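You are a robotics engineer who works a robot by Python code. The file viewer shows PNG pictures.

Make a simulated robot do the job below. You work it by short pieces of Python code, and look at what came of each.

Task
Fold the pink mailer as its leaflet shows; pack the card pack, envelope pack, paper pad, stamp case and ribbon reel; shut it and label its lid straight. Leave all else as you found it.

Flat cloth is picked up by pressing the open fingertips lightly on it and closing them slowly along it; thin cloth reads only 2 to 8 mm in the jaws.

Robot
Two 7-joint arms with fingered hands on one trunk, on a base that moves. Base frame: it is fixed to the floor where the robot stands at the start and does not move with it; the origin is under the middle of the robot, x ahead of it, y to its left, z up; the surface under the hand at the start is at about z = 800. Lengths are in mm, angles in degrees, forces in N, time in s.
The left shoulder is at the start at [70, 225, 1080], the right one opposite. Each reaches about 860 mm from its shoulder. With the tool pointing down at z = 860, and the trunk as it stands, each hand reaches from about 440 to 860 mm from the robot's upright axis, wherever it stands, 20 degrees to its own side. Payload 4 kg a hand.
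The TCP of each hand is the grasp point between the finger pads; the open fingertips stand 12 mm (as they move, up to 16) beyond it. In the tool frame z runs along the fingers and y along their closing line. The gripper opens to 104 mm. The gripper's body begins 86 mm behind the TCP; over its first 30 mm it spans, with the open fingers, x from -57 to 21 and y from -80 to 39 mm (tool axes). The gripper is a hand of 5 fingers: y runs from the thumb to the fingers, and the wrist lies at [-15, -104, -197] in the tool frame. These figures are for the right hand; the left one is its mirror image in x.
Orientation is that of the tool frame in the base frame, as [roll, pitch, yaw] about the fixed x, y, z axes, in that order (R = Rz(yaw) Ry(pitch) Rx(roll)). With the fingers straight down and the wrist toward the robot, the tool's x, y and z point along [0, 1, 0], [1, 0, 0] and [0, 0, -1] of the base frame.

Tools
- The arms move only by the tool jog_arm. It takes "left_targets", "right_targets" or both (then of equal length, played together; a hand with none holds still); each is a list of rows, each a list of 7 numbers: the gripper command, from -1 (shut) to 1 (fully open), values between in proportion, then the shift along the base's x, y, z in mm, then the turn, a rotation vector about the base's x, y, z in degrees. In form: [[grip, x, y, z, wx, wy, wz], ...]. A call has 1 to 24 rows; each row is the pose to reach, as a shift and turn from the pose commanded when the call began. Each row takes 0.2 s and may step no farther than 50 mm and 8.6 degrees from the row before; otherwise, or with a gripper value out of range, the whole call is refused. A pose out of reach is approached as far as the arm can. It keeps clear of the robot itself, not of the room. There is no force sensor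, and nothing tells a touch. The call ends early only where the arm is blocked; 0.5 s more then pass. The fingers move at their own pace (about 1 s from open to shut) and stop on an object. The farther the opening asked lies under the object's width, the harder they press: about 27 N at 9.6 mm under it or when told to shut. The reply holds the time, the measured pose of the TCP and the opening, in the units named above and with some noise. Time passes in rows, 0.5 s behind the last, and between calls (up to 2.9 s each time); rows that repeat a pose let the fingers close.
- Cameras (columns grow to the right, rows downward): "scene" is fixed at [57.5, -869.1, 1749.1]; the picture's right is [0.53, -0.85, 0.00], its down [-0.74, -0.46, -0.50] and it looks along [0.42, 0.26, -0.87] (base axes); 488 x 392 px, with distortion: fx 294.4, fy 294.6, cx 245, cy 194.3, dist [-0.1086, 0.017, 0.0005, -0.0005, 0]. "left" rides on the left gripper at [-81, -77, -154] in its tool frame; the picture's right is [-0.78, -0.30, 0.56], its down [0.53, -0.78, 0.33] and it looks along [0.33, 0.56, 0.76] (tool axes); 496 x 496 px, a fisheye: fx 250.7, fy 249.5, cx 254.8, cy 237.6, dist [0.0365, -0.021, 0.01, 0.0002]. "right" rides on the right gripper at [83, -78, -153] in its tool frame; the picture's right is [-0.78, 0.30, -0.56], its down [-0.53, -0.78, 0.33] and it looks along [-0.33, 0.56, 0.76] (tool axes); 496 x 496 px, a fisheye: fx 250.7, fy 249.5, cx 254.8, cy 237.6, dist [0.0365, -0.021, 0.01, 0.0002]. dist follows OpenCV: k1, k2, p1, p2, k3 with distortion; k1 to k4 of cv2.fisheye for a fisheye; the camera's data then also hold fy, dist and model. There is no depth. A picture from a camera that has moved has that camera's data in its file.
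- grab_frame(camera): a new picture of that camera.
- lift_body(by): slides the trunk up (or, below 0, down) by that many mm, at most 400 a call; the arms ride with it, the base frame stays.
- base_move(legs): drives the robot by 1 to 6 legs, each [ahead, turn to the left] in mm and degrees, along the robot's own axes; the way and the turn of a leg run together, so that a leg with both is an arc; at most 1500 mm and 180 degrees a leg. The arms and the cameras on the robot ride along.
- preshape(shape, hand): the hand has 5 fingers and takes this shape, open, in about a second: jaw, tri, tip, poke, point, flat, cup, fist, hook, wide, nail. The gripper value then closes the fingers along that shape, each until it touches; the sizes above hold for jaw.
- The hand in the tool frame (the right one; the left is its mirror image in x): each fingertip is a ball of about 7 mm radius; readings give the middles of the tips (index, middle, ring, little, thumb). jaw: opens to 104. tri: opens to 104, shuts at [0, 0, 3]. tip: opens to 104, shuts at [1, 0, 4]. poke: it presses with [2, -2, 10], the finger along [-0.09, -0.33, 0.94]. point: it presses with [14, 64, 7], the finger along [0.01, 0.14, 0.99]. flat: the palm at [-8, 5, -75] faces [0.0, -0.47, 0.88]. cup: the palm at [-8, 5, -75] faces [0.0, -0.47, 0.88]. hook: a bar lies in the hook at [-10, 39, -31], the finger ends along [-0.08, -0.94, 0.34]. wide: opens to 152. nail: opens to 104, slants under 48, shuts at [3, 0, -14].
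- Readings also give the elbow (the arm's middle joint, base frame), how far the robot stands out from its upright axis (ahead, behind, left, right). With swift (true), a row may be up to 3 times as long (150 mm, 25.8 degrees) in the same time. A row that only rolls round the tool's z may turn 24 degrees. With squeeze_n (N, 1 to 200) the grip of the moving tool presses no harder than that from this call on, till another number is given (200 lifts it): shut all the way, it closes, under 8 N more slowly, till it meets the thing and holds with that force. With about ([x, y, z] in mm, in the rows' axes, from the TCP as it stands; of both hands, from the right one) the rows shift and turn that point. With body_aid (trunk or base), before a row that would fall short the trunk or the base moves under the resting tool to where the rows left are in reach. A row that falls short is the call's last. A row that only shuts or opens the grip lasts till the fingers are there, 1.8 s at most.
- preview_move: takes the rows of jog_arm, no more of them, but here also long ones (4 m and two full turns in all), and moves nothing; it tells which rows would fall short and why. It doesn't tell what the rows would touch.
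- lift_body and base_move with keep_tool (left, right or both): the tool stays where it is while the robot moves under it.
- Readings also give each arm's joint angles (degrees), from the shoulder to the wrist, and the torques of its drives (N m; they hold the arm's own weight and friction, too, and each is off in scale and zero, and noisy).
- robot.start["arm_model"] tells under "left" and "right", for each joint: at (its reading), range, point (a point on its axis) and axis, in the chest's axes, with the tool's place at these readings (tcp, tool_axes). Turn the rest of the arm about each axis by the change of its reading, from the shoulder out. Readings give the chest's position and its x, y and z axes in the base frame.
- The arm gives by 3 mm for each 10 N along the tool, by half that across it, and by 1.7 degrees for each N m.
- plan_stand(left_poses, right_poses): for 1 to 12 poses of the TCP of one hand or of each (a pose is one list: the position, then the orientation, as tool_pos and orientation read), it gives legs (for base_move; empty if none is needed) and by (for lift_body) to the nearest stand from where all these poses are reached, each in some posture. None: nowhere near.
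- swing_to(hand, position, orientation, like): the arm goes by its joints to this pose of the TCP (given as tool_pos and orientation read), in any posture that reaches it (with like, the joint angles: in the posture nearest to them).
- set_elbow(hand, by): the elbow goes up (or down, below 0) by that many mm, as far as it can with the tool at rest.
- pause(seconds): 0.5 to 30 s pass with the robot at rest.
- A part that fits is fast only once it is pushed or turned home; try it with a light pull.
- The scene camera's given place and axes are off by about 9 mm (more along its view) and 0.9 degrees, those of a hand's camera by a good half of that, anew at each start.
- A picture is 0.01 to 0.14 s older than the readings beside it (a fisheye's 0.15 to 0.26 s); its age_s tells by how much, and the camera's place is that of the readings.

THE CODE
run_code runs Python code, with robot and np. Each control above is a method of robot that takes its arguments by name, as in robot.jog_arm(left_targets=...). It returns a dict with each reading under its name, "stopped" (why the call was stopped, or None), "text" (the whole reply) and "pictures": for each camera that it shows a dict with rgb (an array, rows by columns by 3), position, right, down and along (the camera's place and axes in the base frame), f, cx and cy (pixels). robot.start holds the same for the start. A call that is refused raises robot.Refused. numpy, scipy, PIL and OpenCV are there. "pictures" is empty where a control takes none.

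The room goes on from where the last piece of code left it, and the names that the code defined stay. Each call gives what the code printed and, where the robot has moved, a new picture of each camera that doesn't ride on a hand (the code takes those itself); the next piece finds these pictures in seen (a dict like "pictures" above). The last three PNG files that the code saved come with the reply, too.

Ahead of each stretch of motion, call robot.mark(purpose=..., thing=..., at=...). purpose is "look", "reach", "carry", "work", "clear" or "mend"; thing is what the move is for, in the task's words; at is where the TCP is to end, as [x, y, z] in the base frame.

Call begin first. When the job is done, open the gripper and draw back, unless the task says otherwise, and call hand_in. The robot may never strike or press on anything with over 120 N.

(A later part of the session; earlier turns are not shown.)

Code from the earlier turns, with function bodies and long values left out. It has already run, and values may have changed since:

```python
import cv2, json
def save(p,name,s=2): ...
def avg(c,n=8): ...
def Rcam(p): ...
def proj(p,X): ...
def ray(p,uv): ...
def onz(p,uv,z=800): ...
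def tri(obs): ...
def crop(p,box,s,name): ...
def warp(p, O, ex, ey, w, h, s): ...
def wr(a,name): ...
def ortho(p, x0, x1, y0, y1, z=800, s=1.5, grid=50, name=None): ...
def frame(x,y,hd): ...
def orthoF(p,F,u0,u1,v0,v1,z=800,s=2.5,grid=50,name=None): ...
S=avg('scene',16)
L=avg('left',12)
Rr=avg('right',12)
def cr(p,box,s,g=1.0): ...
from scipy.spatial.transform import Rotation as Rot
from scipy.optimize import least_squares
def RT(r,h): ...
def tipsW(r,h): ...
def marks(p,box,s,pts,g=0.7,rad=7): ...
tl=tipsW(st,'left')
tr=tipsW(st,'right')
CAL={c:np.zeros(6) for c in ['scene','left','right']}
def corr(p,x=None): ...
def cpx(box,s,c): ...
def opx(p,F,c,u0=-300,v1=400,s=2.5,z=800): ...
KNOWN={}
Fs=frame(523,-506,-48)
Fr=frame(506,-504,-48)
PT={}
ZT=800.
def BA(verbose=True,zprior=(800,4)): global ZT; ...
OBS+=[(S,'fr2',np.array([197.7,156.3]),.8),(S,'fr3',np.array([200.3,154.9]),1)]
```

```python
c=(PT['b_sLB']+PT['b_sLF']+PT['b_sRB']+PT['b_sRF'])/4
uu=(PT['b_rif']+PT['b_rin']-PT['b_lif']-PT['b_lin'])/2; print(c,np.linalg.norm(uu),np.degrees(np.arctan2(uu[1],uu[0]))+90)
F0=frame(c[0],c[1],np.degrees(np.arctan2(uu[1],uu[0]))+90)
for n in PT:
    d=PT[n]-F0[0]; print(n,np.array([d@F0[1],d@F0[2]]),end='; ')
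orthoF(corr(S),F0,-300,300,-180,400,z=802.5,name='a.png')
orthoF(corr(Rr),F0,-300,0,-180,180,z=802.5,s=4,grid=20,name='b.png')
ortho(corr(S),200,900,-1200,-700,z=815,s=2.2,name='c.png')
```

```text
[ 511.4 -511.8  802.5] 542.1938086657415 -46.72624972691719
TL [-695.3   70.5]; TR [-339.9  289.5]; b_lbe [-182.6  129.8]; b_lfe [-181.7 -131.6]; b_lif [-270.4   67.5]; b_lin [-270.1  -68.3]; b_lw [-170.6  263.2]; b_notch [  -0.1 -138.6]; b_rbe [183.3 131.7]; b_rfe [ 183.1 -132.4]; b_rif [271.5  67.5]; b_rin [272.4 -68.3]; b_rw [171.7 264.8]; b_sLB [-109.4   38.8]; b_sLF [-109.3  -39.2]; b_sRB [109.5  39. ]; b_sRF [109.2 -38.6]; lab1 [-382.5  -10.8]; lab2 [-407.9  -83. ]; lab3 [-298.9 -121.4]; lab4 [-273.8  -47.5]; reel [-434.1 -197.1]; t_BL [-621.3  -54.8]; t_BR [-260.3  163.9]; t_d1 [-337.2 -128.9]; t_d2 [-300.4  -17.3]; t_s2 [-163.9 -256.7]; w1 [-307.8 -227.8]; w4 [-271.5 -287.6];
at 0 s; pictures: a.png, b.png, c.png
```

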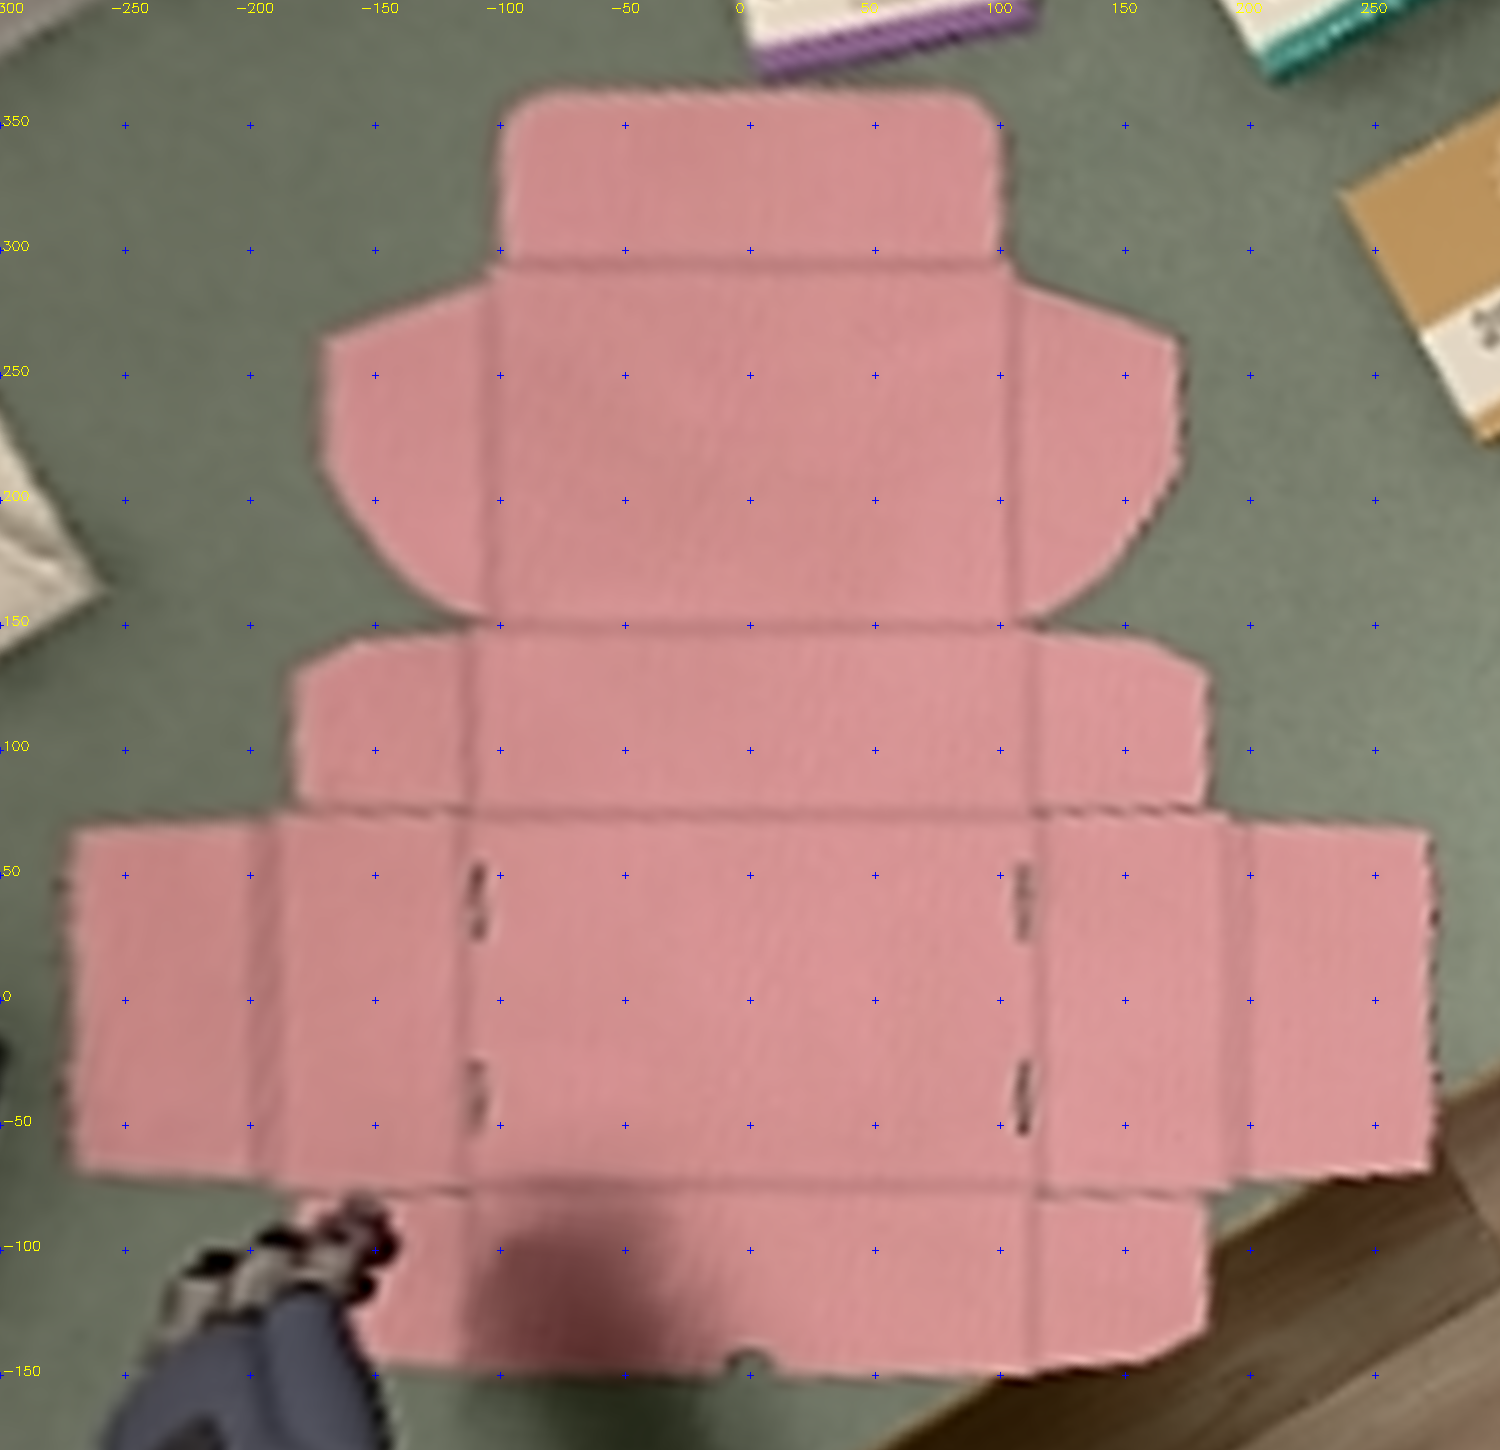

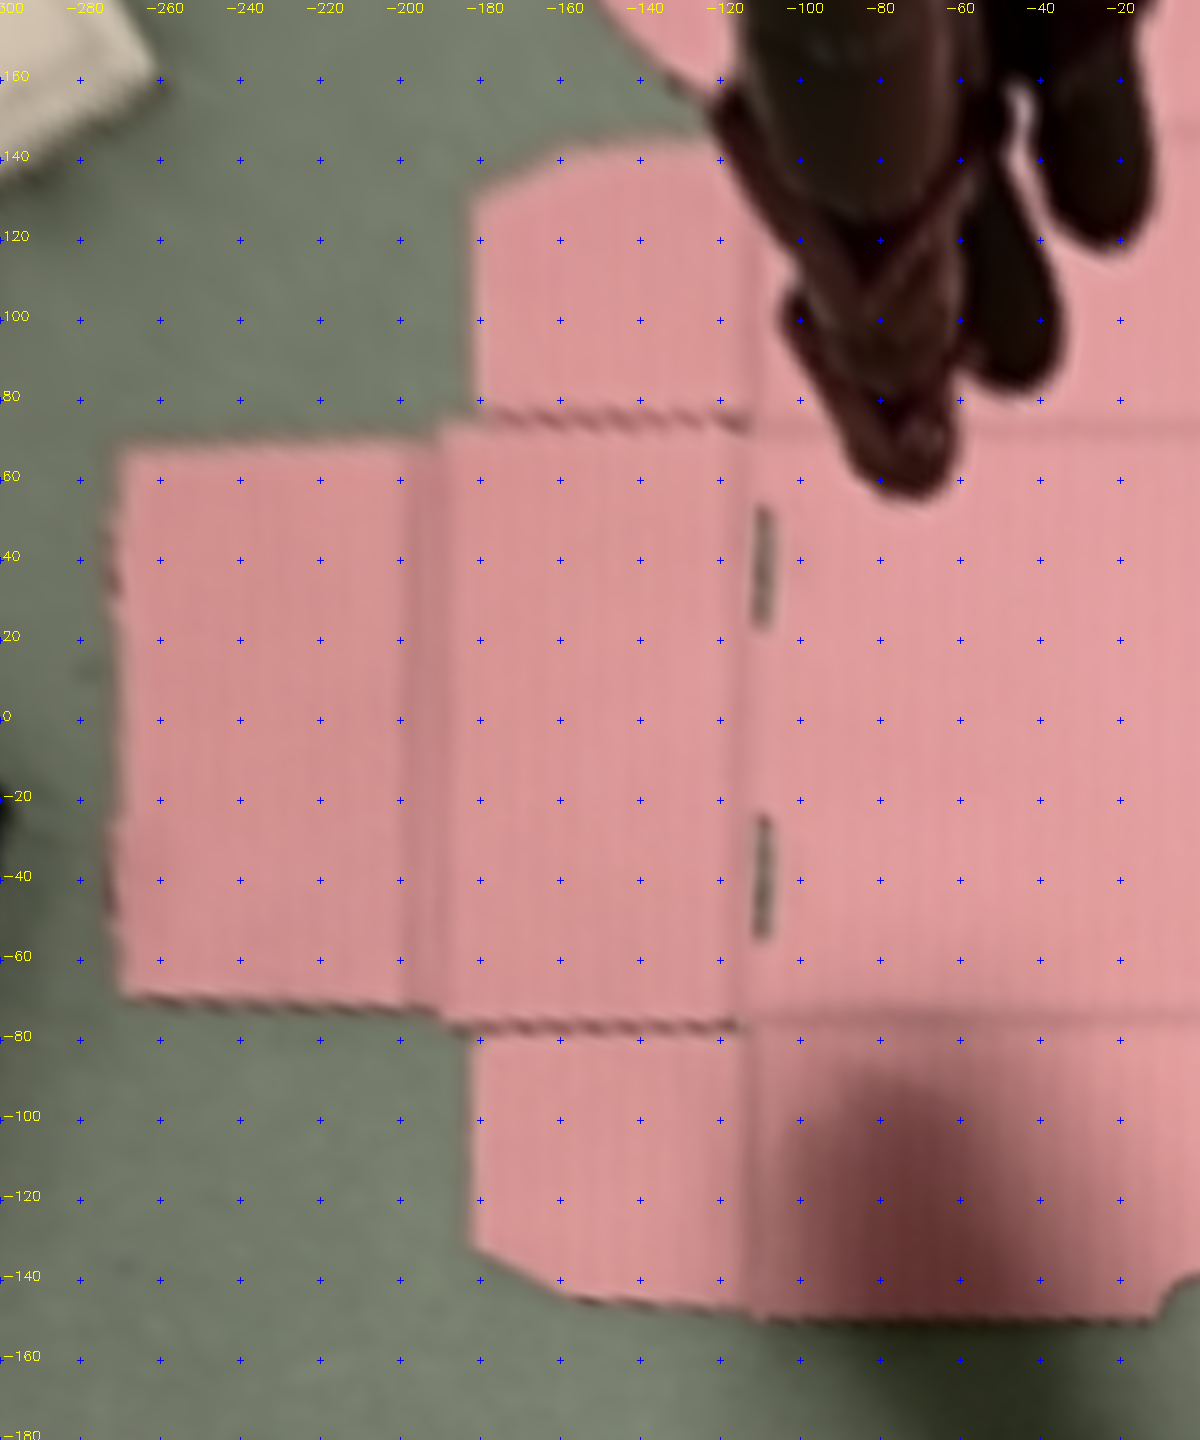

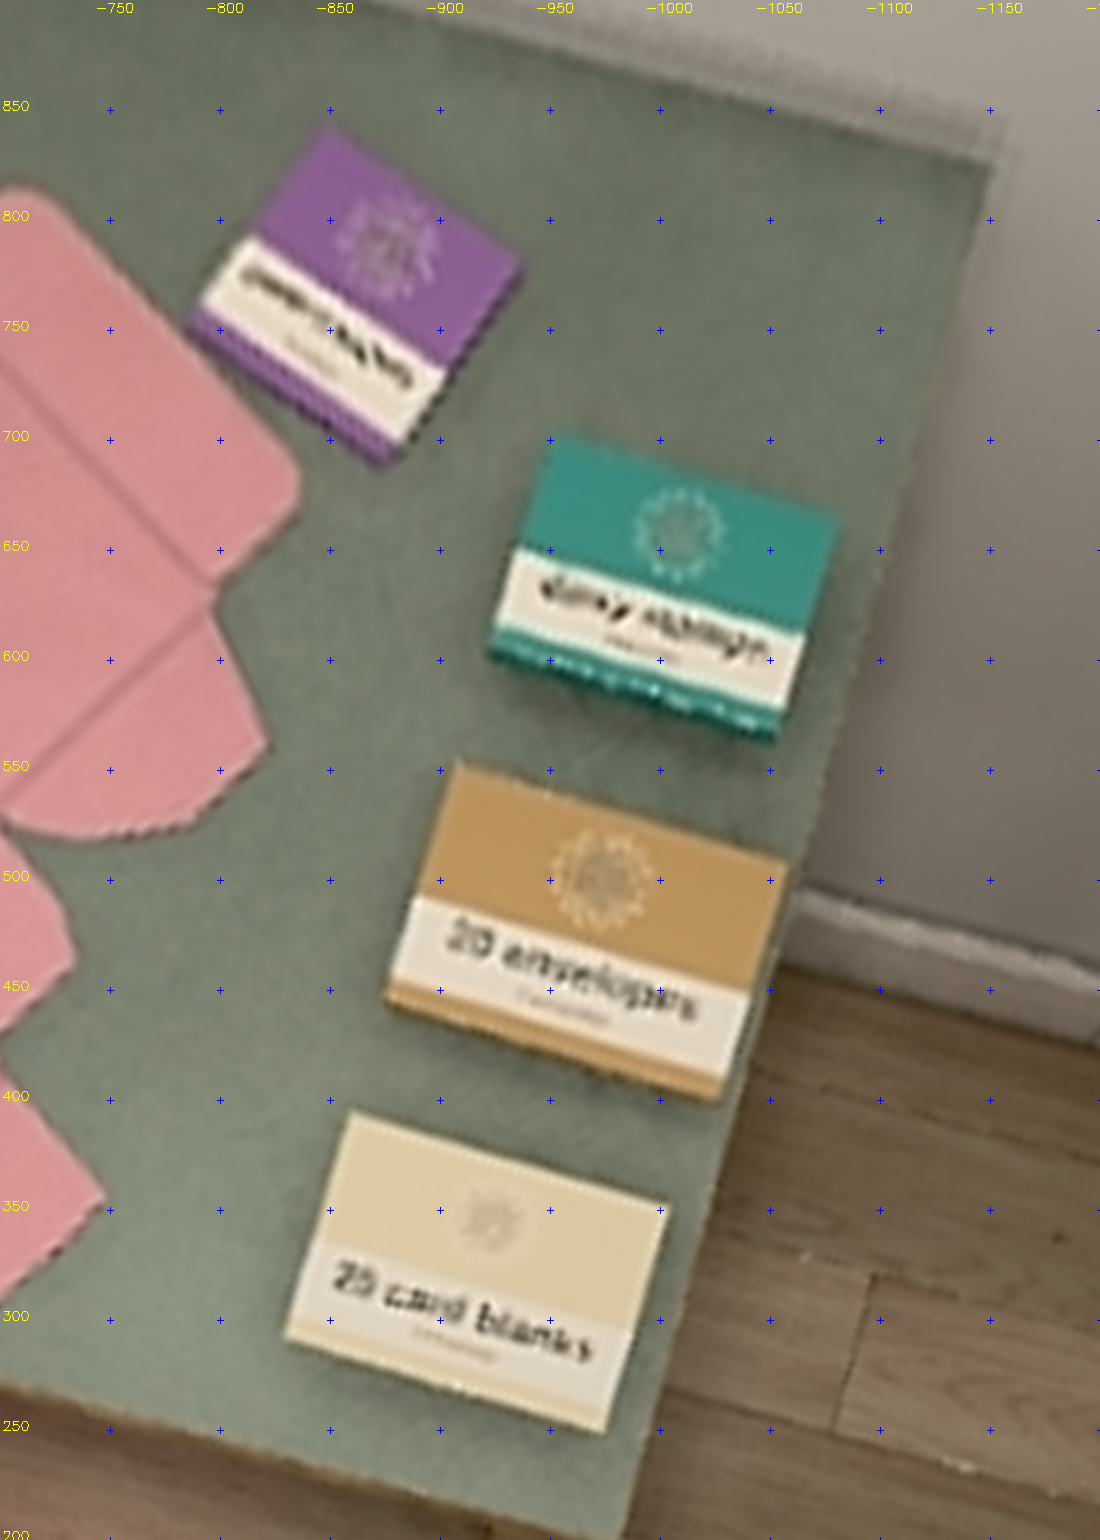

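```python
Sc,Lc,Rc=corr(S),corr(L),corr(Rr)
FT0=frame(448*np.cos(np.radians(-14.5)),448*np.sin(np.radians(-14.5)),-14.5)
a=orthoF(Sc,FT0,-100,950,-40,40,z=800.5,s=1.5,grid=20)
b=orthoF(Rc,FT0,-100,950,-40,40,z=800.5,s=1.5,grid=20)
c_=orthoF(Lc,FT0,-100,950,-40,40,z=800.5,s=1.5,grid=20)
d=orthoF(Sc,FT0,-100,950,-100,700,z=800.5,s=1.5,grid=50)
wr(np.vstack([a,b,c_,d]),'a.png')
a=orthoF(Sc,FT0,-900,1400,-1300,700,z=0,s=.6,grid=100,name='b.png')
```

```text
at 0 s; pictures: a.png, b.png
```

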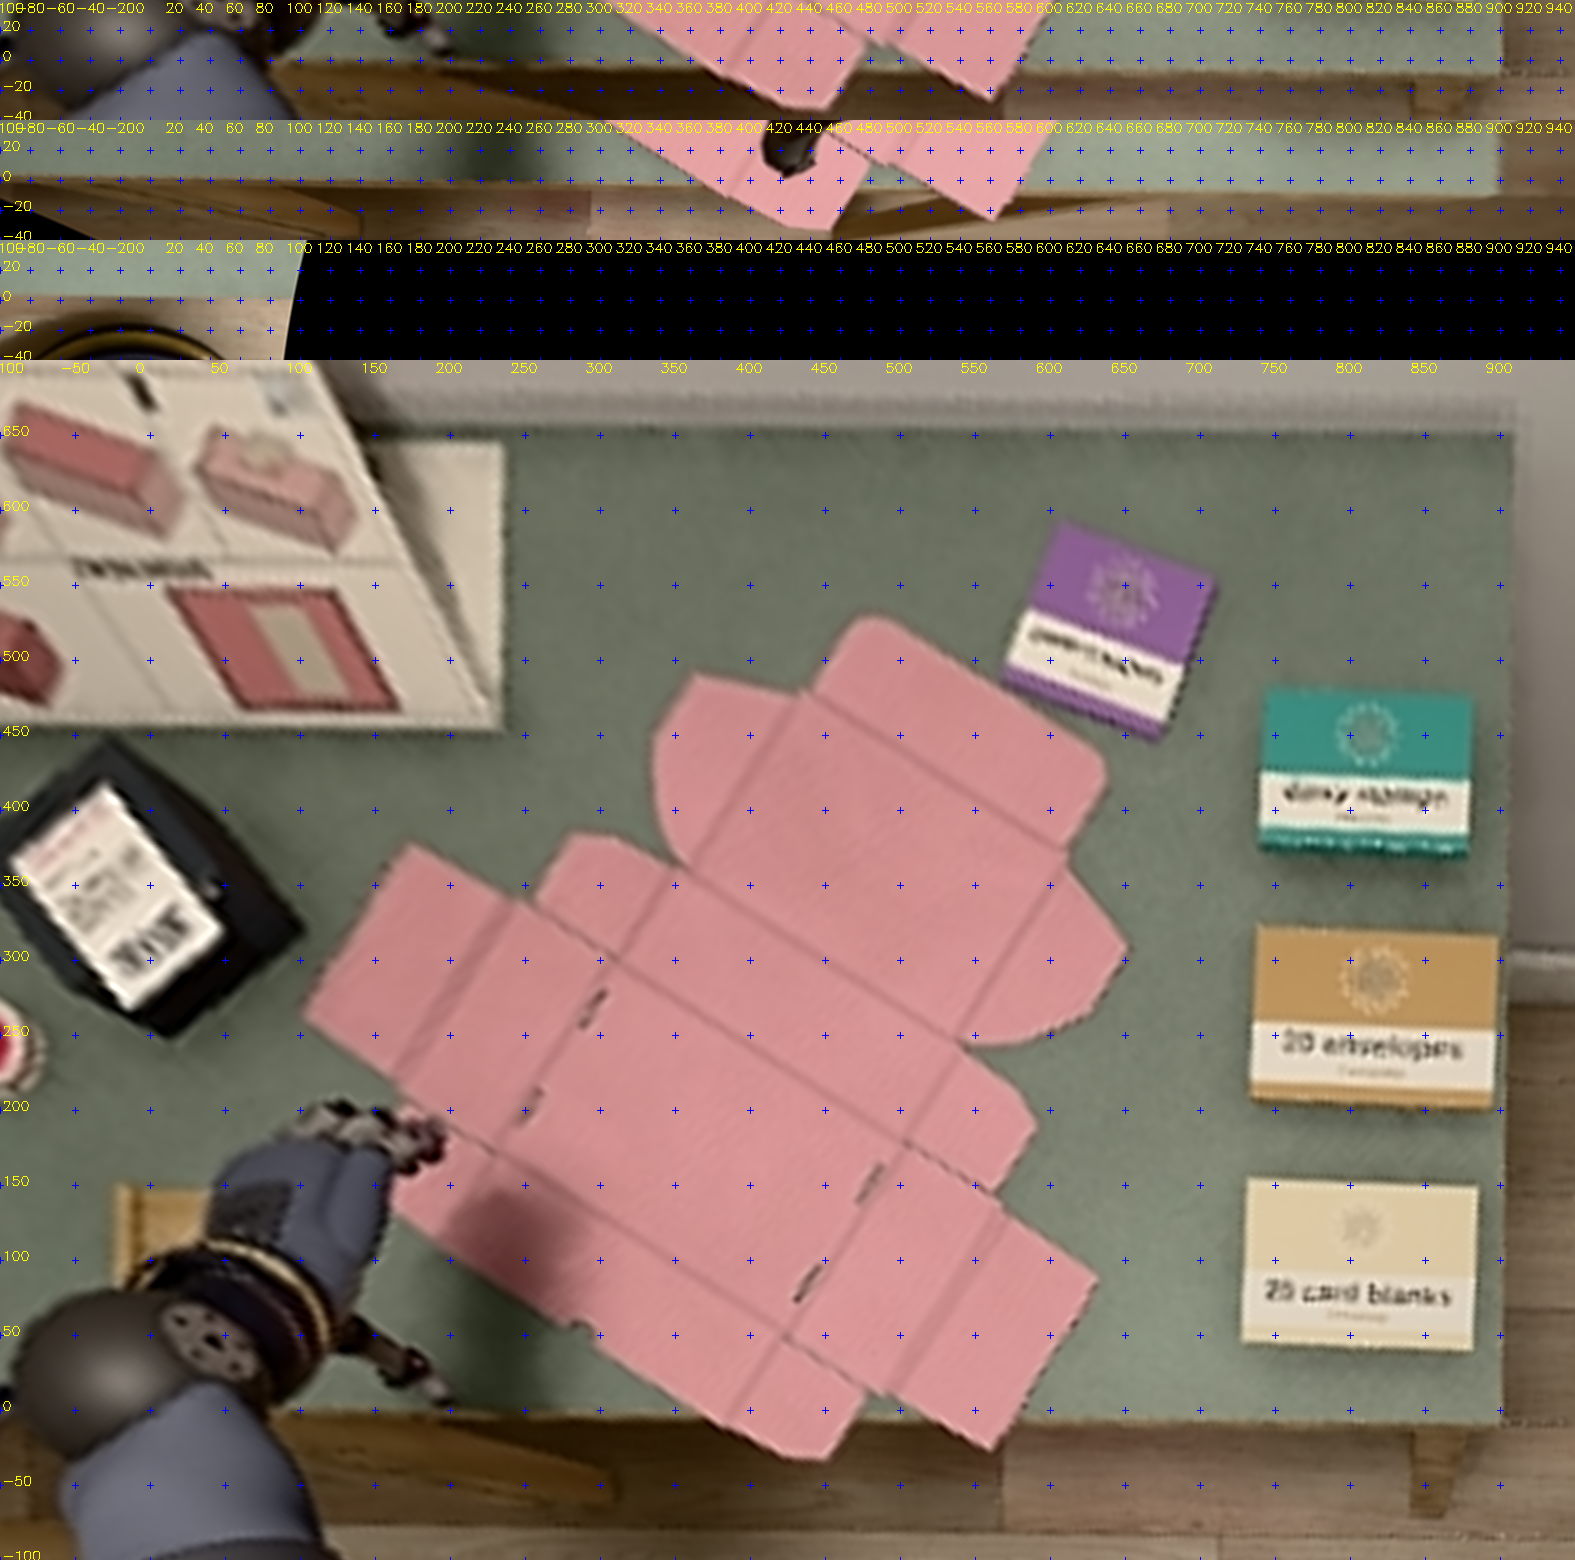

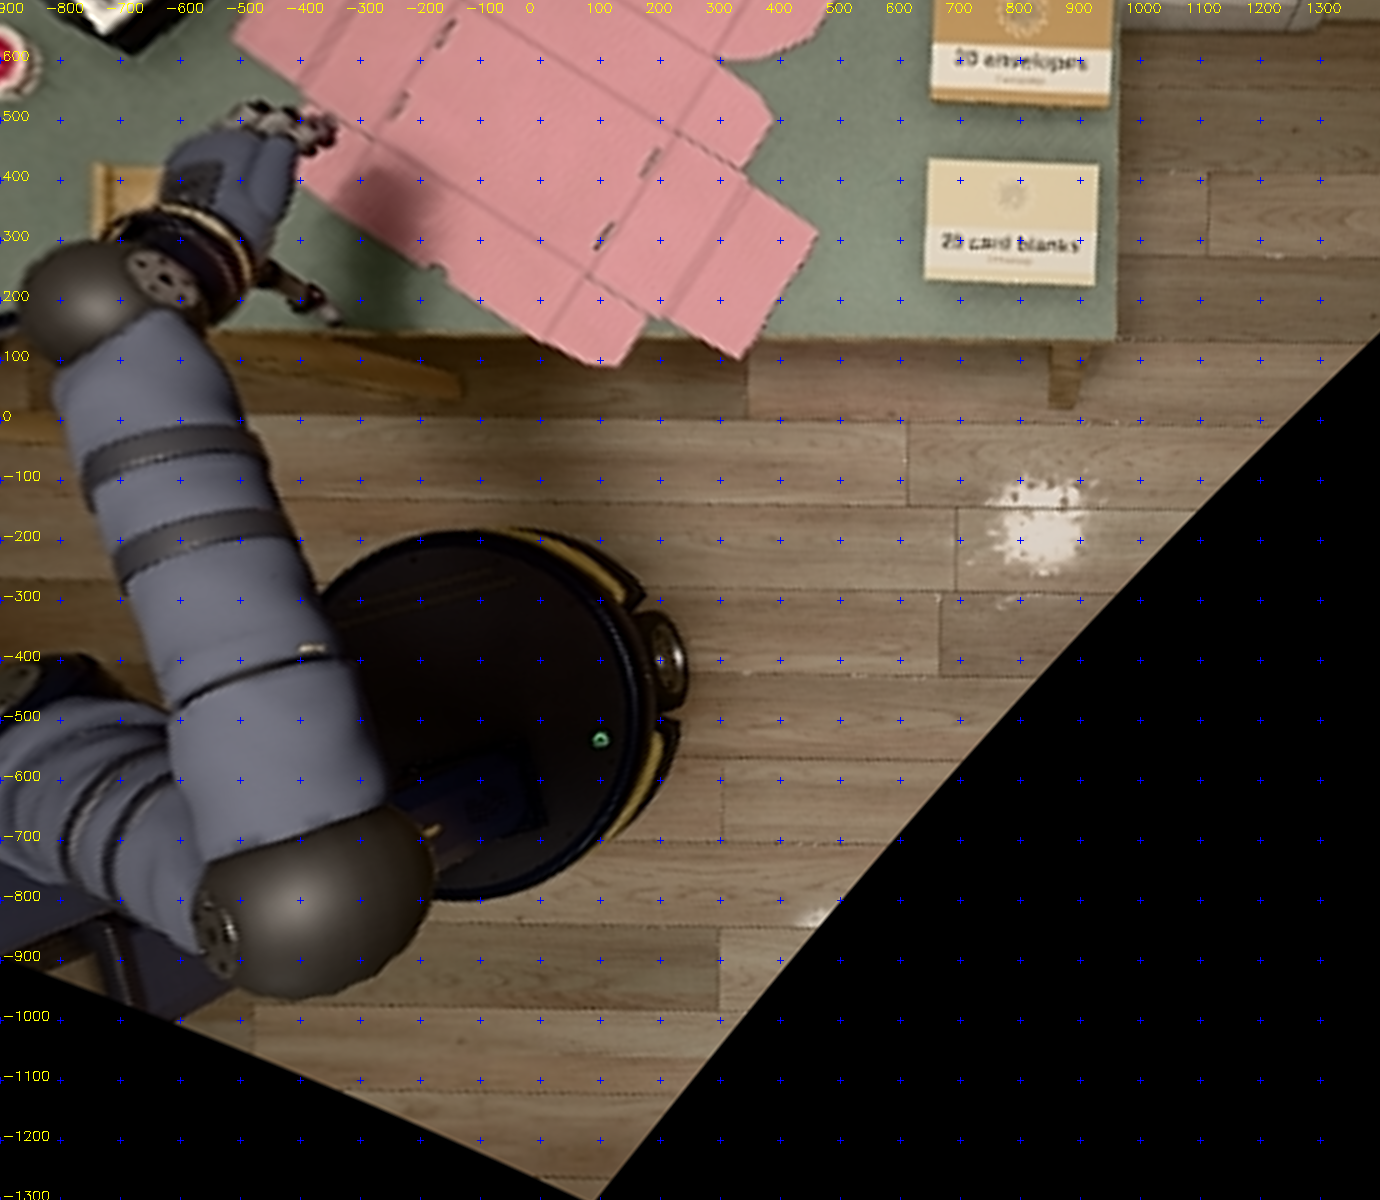

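```python
HD=-15.1
FT=frame(449.5*np.cos(np.radians(HD)),449.5*np.sin(np.radians(HD)),HD)
RTB=np.array([FT[1],FT[2],[0,0,1.]]).T   # table axes -> base
OT=FT[0]+[0,0,800.5]
def T2B(X): return OT+np.asarray(X,float)@RTB.T
def B2T(X): return (np.asarray(X,float)-OT)@RTB
def rv(ax,a): return Rot.from_rotvec(np.radians(a)*np.asarray(ax,float)/np.linalg.norm(ax)).as_matrix()
D0=np.array([[-1,0,0],[0,1,0],[0,0,-1.]]).T
def ori(yaw=0,pitch=0,roll=0):
    # table frame. pitch>0: fingers swing forward (wrist back and down); roll>0: top of hand leans to its right
    return rv([0,0,1],yaw)@rv([1,0,0],pitch)@rv([0,1,0],roll)@D0
AM=robot.start['arm_model']
def FK(h,q):
    m=AM[h]; R=np.eye(3); t=np.zeros(3); pts=[]; axs=[]
    for i in range(7):
        p=np.array(m['point'][i]); a=np.array(m['axis'][i]); a=a/np.linalg.norm(a)
        pts.append(R@p+t); axs.append(R@a)
        Ri=rv(a,q[i]-m['at'][i]); t=t+R@(p-Ri@p); R=R@Ri
    return R@np.array(m['tcp'])+t, R@np.array(m['tool_axes']).T, np.array(pts), np.array(axs)
def IK(h,P,R,q0,it=60):
    q=np.array(q0,float); rg=np.array(AM[h]['range'])
    for k in range(it):
        p,Rq,pts,axs=FK(h,q)
        e=np.r_[P-p,200*Rot.from_matrix(R@Rq.T).as_rotvec()]
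        if np.linalg.norm(e)<.3: break
        J=np.vstack([np.cross(axs,p-pts).T,200*axs.T])
        dq=np.degrees(J.T@np.linalg.solve(J@J.T+100*np.eye(6),e)); dq*=min(1,25/np.abs(dq).max())
        q=np.clip(q+dq,rg[:,0]+1,rg[:,1]-1)
    return q,np.linalg.norm(e)
def chest(U,V,z,psi=0):
    Rc_=rv([0,0,1],psi)@np.array([[0,1,0],[-1,0,0],[0,0,1.]]).T
    return np.array([U,V,z-800.5]),Rc_
rng=np.random.default_rng(0)
def feas(h,P,R,ch,n=14):
    o,Rc_=ch; Pc=(np.array(P)-o)@Rc_; Rr_=Rc_.T@R; rg=np.array(AM[h]['range']); out=[]
    for k in range(n):
        q,e=IK(h,Pc,Rr_,rg[:,0]+(rg[:,1]-rg[:,0])*(0.2+0.6*rng.random(7)),40)
        if e<1:
            el=FK(h,q)[2][3]; out.append((np.min(np.minimum(q-rg[:,0],rg[:,1]-q)),q,o+Rc_@el))
    out.sort(key=lambda x:-x[0]); return out
C=np.array([385,52,0.])
tests=[('left','hold',(-45,5,10),ori(-45,30)),('left','holdL90',(-30,0,10),ori(-80,10)),('right','slide',(170,0,10),ori(45,10)),('right','wing',(135,260,0),ori(-10,-10)),('right','wingup',(135,0,190),ori(0,0)),('right','front',(60,-110,0),ori(20,35)),('right','roll',(150,0,130),ori(90,0)),('right','roll2',(110,0,20),ori(90,0))]
for V,z in[(-400,1080),(-400,1220),(-340,1220),(-340,1320)]:
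    print(V,z)
    for h,n,P,R in tests:
        o=feas(h,C+P,R,chest(385,V,z),8)
        print('  ',n,len(o),*( (round(o[0][0]),o[0][1].round(),o[0][2].round()) if o else ()))
```

```text
-400 1080
   hold 5 1 [  88.   50. -122.  130.  163.   37.  -80.] [ -82. -105.  262.]
   holdL90 4 31 [ 37.  30. -39. 113.  72. -75. -26.] [   7. -143.   54.]
   slide 5 16 [ 11.  33.  -8. 128.  54. -81. -10.] [ 789. -258.   12.]
   wing 2 41 [ 79.  18. -80.  57.  57. -71.  51.] [695. -16. 220.]
   wingup 5 14 [108.  47. -86. 130.  73. -90.  82.] [ 839. -104.  353.]
   front 0
   roll 7 34 [ 92.  57. -84. 110. 116. -68. -40.] [ 874. -132.  288.]
   roll2 2 28 [ 59.  47. -62. 110. -87.  70. 144.] [ 841. -122.  166.]
-400 1220
   hold 6 33 [ 45.  48. -94. 111. -34. -26.  91.] [ -72. -164.  252.]
   holdL90 6 44 [  67.   40. -102.  100.   91.  -24.  -32.] [-36. -87. 311.]
   slide 7 30 [ 36.  61. -70. 114.  42. -28.  18.] [ 890. -223.  281.]
   wing 5 30 [ 57.   7. -49.  40.  27. -63.  38.] [633. -46. 253.]
   wingup 5 10 [ 74.  48. -80. 134.  44. -92.  82.] [ 840. -102.  357.]
   front 7 21 [  28.   43. -104.  123.  -56.  -73.   99.] [ 822. -215.  194.]
   roll 2 30 [ 37.  42. -35. 108.  84. -85. -45.] [ 820. -165.  225.]
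   roll2 5 41 [ 39.  41. -57.  99. -99.  65. 131.] [ 814. -157.  225.]
-340 1220
   hold 3 24 [ 12.  48. -63. 120. -17. -23.  54.] [ -72. -211.  191.]
   holdL90 6 33 [ 59.  45. -98. 111.  69. -26. -15.] [-58. -57. 291.]
   slide 8 20 [-11.  42. -17. 124.  46. -50. -14.] [ 826. -298.  171.]
   wing 5 46 [ 67.  23. -89.  66.  48. -61.  65.] [719.  18. 300.]
   wingup 0
   front 5 19 [ -0.  45. -84. 125. -70. -63.  92.] [ 828. -268.  172.]
   roll 5 23 [ 27.  45. -29. 121.  82. -86. -40.] [ 834. -145.  212.]
   roll2 4 32 [ 49.  51. -77. 112.  82. -50. -40.] [ 854. -100.  276.]
-340 1320
   hold 7 44 [ 14.  42. -72. 100. -61. -16.  96.] [ -46. -202.  270.]
   holdL90 7 49 [ 19.  32. -55.  95.  67. -44. -48.] [  -2. -168.  250.]
   slide 7 37 [-16.  20.  -7. 107.  48. -51. -45.] [ 720. -338.  215.]
   wing 7 36 [ 51.  13. -68.  47.  32. -54.  53.] [665. -13. 319.]
   wingup 6 6 [ 104.   32. -139.  138. -152.   72.  -54.] [775.  11. 574.]
   front 3 30 [ -36.   19.  -34.  104. -114.  -21.  115.] [ 707. -442.  254.]
   roll 5 32 [ 38.  55. -62. 112.  84. -58. -47.] [ 870. -138.  364.]
   roll2 4 47 [ 46.  45. -86.  97.  84. -39. -51.] [831. -94. 348.]
at 0 s; pictures: none, as the robot has not moved
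```

```python
from scipy.interpolate import PchipInterpolator, CubicSpline, CubicHermiteSpline
LAST={}; CMD={}; G={'left':1.,'right':1.}
def upd(r,sync=()):
    global LAST
    if 'left_tool_pos' in r: LAST=r
    for h in sync: CMD[h]=(B2T(r[h+'_tool_pos']),RTB.T@RT(r,h))
    if r.get('stopped'): print('STOPPED',r['stopped'])
    return r
def meas(h,r=None):
    r=r or LAST; return B2T(r[h+'_tool_pos']),RTB.T@RT(r,h)
def tips(h,r=None): return B2T(tipsW(r or LAST,h))
def mark(purpose,thing,P): robot.mark(purpose=purpose,thing=thing,at=[round(float(x),1) for x in T2B(P)])
def stand():
    x,y,hd=LAST['robot x, y, heading']; return B2T([x,y,0])[:2].round(1),round(hd-HD,1),LAST['chest position'][2]
upd(robot.start,('left','right'))
mark('reach','pink mailer',[540,-100,390])
r=upd(robot.lift_body(by=170),('left','right')); print(r['text'])
s0=stand(); print(s0)
d=np.array([385,-385])-s0[0]; psi=np.degrees(np.arctan2(-d[0],d[1]))
legs=[[0,float(psi-s0[1])],[float(np.linalg.norm(d)),0],[0,float(-psi)]]; print(legs)
A1={c:dict(avg(c,4),cam=c) for c in ['left','right']}; rA1=LAST
mark('reach','pink mailer',[815,-5,388])
r=upd(robot.base_move(legs=legs),('left','right')); print(r['text']); print(stand())
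A2={c:dict(avg(c,6),cam=c) for c in ['left','right','scene']}; rA2=LAST
wr(np.hstack([cr(A2['left'],(0,0,496,496),2),cr(A2['right'],(0,0,496,496),2)]),'a.png')
```

```text
time_s: 2.8
left_tool_pos: [580.1, -28.2, 1207.3]
left_orientation: [-179.9, 0.1, 90.0]
left_finger_gap: 103.3
left_shape: jaw
left_fingertips: [[-5.9, 58.4, 2.9], [10.7, 58.9, 4.7], [28.1, 60.4, 0.2], [42.7, 57.3, -18.8], [-0.4, -59.1, 1.5]]
left_joint angles: [78.4, -1.0, -44.9, 86.0, 30.4, -115.2, 51.2]
left_joint torques: [16.31, -2.54, 4.19, 4.23, -0.64, 0.57, -0.37]
left_elbow: [396.0, 205.0, 1197.3]
right_tool_pos: [380.6, -431.3, 1187.3]
right_orientation: [-179.9, 0.0, 90.0]
right_finger_gap: 103.7
right_shape: jaw
right_fingertips: [[5.9, 58.6, 2.8], [-11.2, 59.2, 3.9], [-27.7, 59.6, 0.0], [-43.2, 57.0, -19.0], [0.1, -58.5, 1.8]]
right_joint angles: [36.7, 127.0, -30.7, 125.3, 110.5, -46.9, 16.7]
right_joint torques: [2.91, 9.84, 5.86, -3.71, -0.09, 0.58, -0.05]
right_elbow: [-29.1, -495.5, 1412.8]
trunk travel left (down, up): [-745.0, 195.0]
robot x, y, heading: [-0.8, 0.1, -0.2]
stands out: [658.0, 270.0, 308.0, 568.0]
chest position: [1.8, 0.6, 1250.6]
chest axes: [[1.0, 0.0, -0.0004], [0.0, 1.0, 0.0003], [0.0004, -0.0003, 1.0]]
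(array([   0.1, -450.3]), 14.9, 1250.6)
[[0, -95.27119791406722], [390.3999231557301, 0], [0, 80.37119791406721]]
time_s: 12.9
left_tool_pos: [518.9, -554.6, 1206.4]
left_orientation: [180.0, 0.1, 76.1]
left_finger_gap: 103.3
left_shape: jaw
left_fingertips: [[-5.9, 58.4, 2.9], [10.7, 58.9, 4.7], [28.1, 60.4, 0.2], [42.7, 57.3, -18.8], [-0.4, -59.1, 1.5]]
left_joint angles: [78.4, -1.0, -44.9, 86.0, 30.3, -115.2, 51.2]
left_joint torques: [16.03, -2.17, 3.87, 4.43, -0.74, 0.63, -0.34]
left_elbow: [395.1, -280.8, 1201.6]
right_tool_pos: [226.1, -898.0, 1187.0]
right_orientation: [-180.0, 0.0, 76.2]
right_finger_gap: 103.7
right_shape: jaw
right_fingertips: [[5.9, 58.6, 2.8], [-11.2, 59.2, 3.9], [-27.7, 59.6, 0.0], [-43.2, 57.0, -19.0], [0.1, -58.5, 1.8]]
right_joint angles: [36.8, 127.0, -30.6, 125.2, 110.5, -47.1, 16.7]
right_joint torques: [2.85, 9.55, 5.22, -3.3, -0.24, 0.79, 0.03]
right_elbow: [-187.2, -862.1, 1413.0]
trunk travel left (down, up): [-745.0, 195.0]
robot x, y, heading: [-38.7, -386.3, -13.9]
stands out: [657.0, 270.0, 308.0, 569.0]
chest position: [-38.2, -387.9, 1249.2]
chest axes: [[0.9707, -0.2404, 0.0], [0.2404, 0.9707, 0.0005], [-0.0001, -0.0005, 1.0]]
(array([ 383. , -386.2]), 1.2, 1249.2)
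at 13 s; pictures: scene, a.png
```

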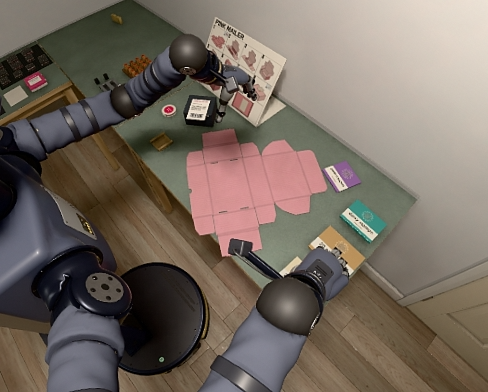

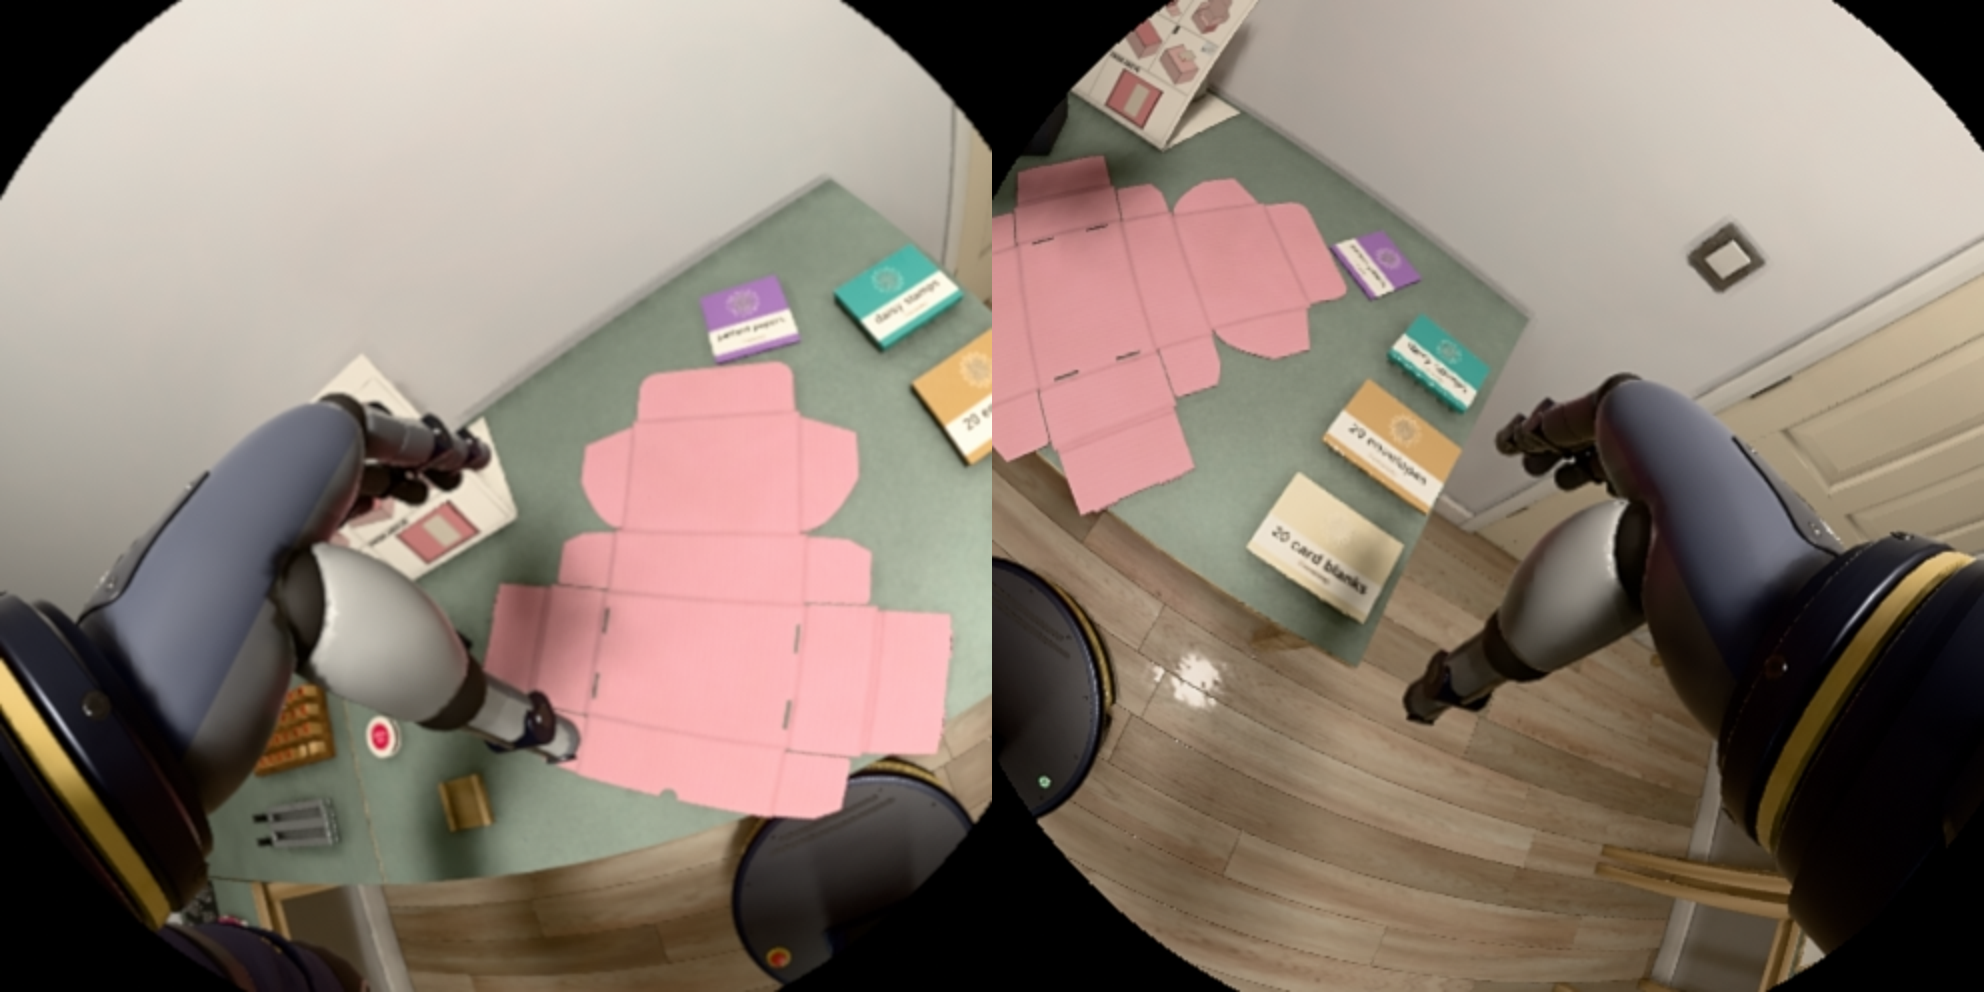

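```python
# mailer model (flat coords), tree of panels
PAN={}
def addp(n,par,hp,ax,poly): PAN[n]=dict(par=par,hp=np.array(hp+(0,),float),ax=np.array(ax+(0,),float),poly=np.array([p+(0,) for p in poly],float))
addp('base',None,(0,0),(1,0),[(-115.5,-74),(115.5,-74),(115.5,74),(-115.5,74)])
addp('F','base',(0,-74),(-1,0),[(-112.5,-74),(-112.5,-149),(-11,-149),(-8,-141),(0,-138),(8,-141),(11,-149),(112.5,-149),(112.5,-74)])
addp('B','base',(0,74),(1,0),[(-112.5,74),(-112.5,149),(112.5,149),(112.5,74)])
addp('lid','B',(0,149),(1,0),[(-105,149),(-105,293.5),(105,293.5),(105,149)])
addp('tuck','lid',(0,293.5),(1,0),[(-100,293.5),(-100,345),(-95,358),(-82,363.5),(82,363.5),(95,358),(100,345),(100,293.5)])
for sg,s in((1,'R'),(-1,'L')):
    m=lambda L_:[(sg*a,b) for a,b in L_]
    addp('eF'+s,'F',(sg*112.5,0),(0,-sg),m([(112.5,-77.5),(183,-77.5),(183,-131.5),(160,-144),(112.5,-147)]))
    addp('eB'+s,'B',(sg*112.5,0),(0,-sg),m([(112.5,77.5),(183,77.5),(183,131.5),(160,144),(112.5,147)]))
    addp('s'+s,'base',(sg*115.5,0),(0,-sg),m([(115.5,-75),(190,-75),(190,75),(115.5,75)]))
    addp('p'+s,'s'+s,(sg*190,0),(0,-sg),m([(190,-71),(197,-71),(197,71),(190,71)]))
    addp('i'+s,'p'+s,(sg*197,0),(0,-sg),m([(197,-71),(271,-68),(271,68),(197,71)]))
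    addp('w'+s,'lid',(sg*105,0),(0,-sg),m([(105,152),(120,157),(140,171),(157,191),(171.5,214),(171.5,264),(105,287)]))
BOX=dict(U=0,V=0,psi=0,W=1.5); ANG={n:0. for n in PAN}
def ptf(n,box=None,ang=None):
    box=box or BOX; ang=ang or ANG
    p=PAN[n]
    if p['par'] is None: return rv([0,0,1],box['psi']),np.array([box['U'],box['V'],box['W']])
    R,t=ptf(p['par'],box,ang); Ri=rv(p['ax'],ang[n]); return R@Ri,t+R@(p['hp']-Ri@p['hp'])
def pp(n,X,box=None,ang=None):
    R,t=ptf(n,box,ang); X=np.asarray(X,float)
    if X.shape[-1]==2: X=np.concatenate([X,np.zeros(X.shape[:-1]+(1,))],-1)
    return X@R.T+t
def bx(u,v,w): return pp('base',[u,v,0])*[1,1,0]+[0,0,w]
def bori(yaw=0,pitch=0,roll=0): return ori(yaw+BOX['psi'],pitch,roll)
def view(p,center=None,half=None,s=2,model=True,g=.85,pts=(),rad=7,ang=None,lines=()):
    q=corr(p); H,W_=q['rgb'].shape[:2]
    if center is None: box=(0,0,W_,H)
    else:
        c=proj(q,T2B(center)) if len(center)==3 else center; box=(int(c[0]-half),int(c[1]-half),int(c[0]-half)+2*half,int(c[1]-half)+2*half)
    a=np.ascontiguousarray(cr(q,box,s,g))
    f=lambda X:((proj(q,T2B(X))-box[:2]+.5)*s)
    def line(P,col):
        X=np.concatenate([np.linspace(P[i],P[i+1],8) for i in range(len(P)-1)])
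        if ((T2B(X)-q['position'])@q['along']).min()>0: cv2.polylines(a,[(f(X)*8).astype(np.int32)],False,col,1,cv2.LINE_AA,3)
    if model:
        for n in PAN: P=pp(n,PAN[n]['poly'],None,ang); line(np.vstack([P,P[:1]]),(0,60,255))
    for P in lines: line(np.array(P,float),(255,255,0))
    for X in pts:
        d=np.linalg.norm(T2B(X)-q['position']); c=f(np.array(X,float)); cv2.circle(a,(int(c[0]),int(c[1])),max(1,int(rad/d*q['f']*s)),(0,255,0),1)
    print(p['cam'],'box',box,'s',s); return a
c=B2T(F0[0]); BOX.update(U=c[0],V=c[1],psi=np.degrees(np.arctan2(F0[2][1],F0[2][0]))-HD); print(BOX)
def patch(p,X,h=14,s=2):
    a=warp(corr(p),X+[h,h,0],[0,-1,0],[-1,0,0],2*h,2*h,s); return a
def feat(a):
    b=(a[...,0]-a[...,1])/(a.sum(-1)+1)*3+0.6*np.log(a.mean(-1).clip(5)); return b.astype(np.float32)
def match(ref,p,X,h=14,m=8,s=2):
    T=feat(patch(ref,X,h,s)); I=feat(patch(p,X,h+m,s)); r=cv2.matchTemplate(I,T,cv2.TM_CCOEFF_NORMED)
    j,i=np.unravel_index(r.argmax(),r.shape)
    if min(i,j)<1 or max(i,j)>r.shape[0]-2: return None,0
    di=.5*(r[j,i-1]-r[j,i+1])/(r[j,i-1]-2*r[j,i]+r[j,i+1]); dj=.5*(r[j-1,i]-r[j+1,i])/(r[j-1,i]-2*r[j,i]+r[j+1,i])
    return proj(corr(p),X+[-(j+dj)/s+m,-(i+di)/s+m,0]),r.max()
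ref=A2['left']
lm=[(-271,68),(-271,-68),(271,68),(271,-68),(0,-142),(-186,76),(186,76),(-186,-76),(186,-76),(-109,39),(109,39),(-109,-39),(109,-39),(112,150),(-112,150),(171,264),(-171,264),(103,291),(-103,291),(95,358),(-95,358),(180,134),(-180,134),(180,-134),(-180,-134)]
OBS=[o for o in OBS if not o[1].startswith('b_')]
for k,l in enumerate(lm):
    X=T2B(pp('base',l)); n='b_%d'%k; ob=[]
    for p in[S,L,Rr,A1['left'],A1['right'],A2['right'],A2['scene']]:
        uv,sc=match(ref,p,X,18)
        if sc>.9: ob.append((p,n,uv,.4))
    if len(ob)>=2: OBS+=ob+[(ref,n,proj(corr(ref),X),.4)]; PT[n]=X
    print(len(ob),end=' ')
BA()
wr(np.hstack([view(A2['left'],(370,290),130,4),view(A2['right'],(130,180),130,4)]),'a.png')
```

```text
{'U': np.float64(360.93698445961036), 'V': np.float64(177.54345838532305), 'psi': np.float64(-31.626249726917187), 'W': 1.5}
7 0 5 5 4 6 4 0 2 5 3 5 4 3 4 3 5 3 3 3 3 4 6 5 0 {'scene': array([0.3, 7.2, 1.3, 0.2, 0.1, 0.1]), 'left': array([ 2.4, -2.4,  9.1,  0.2, -0.2,  0.1]), 'right': array([10.3,  1.6, -5.7, -0.1,  0.2,  0.4])} 799.8715377921149 [2.6 2.8 1.8 0.1 0.1 0.1 0.8 0.7 1.2 0.1 0.1 0.1 0.7 0.7 1.1 0.1 0.1 0.  1.1] 47.391437943916614 374
[('right', 'fr4', array([ 0.3, -1.8])), ('right', 'fr2', array([-0.3,  1.1])), ('right', 'b_21', array([-0.3, -1. ])), ('left', 'fl4', array([-1.6,  1.6])), ('left', 'fl1', array([ 1. , -0.7])), ('right', 'b_23', array([-2.1,  0.3]))]
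left box (240, 160, 500, 420) s 4
right box (0, 50, 260, 310) s 4
at 13 s; pictures: none, as the robot has not moved
```

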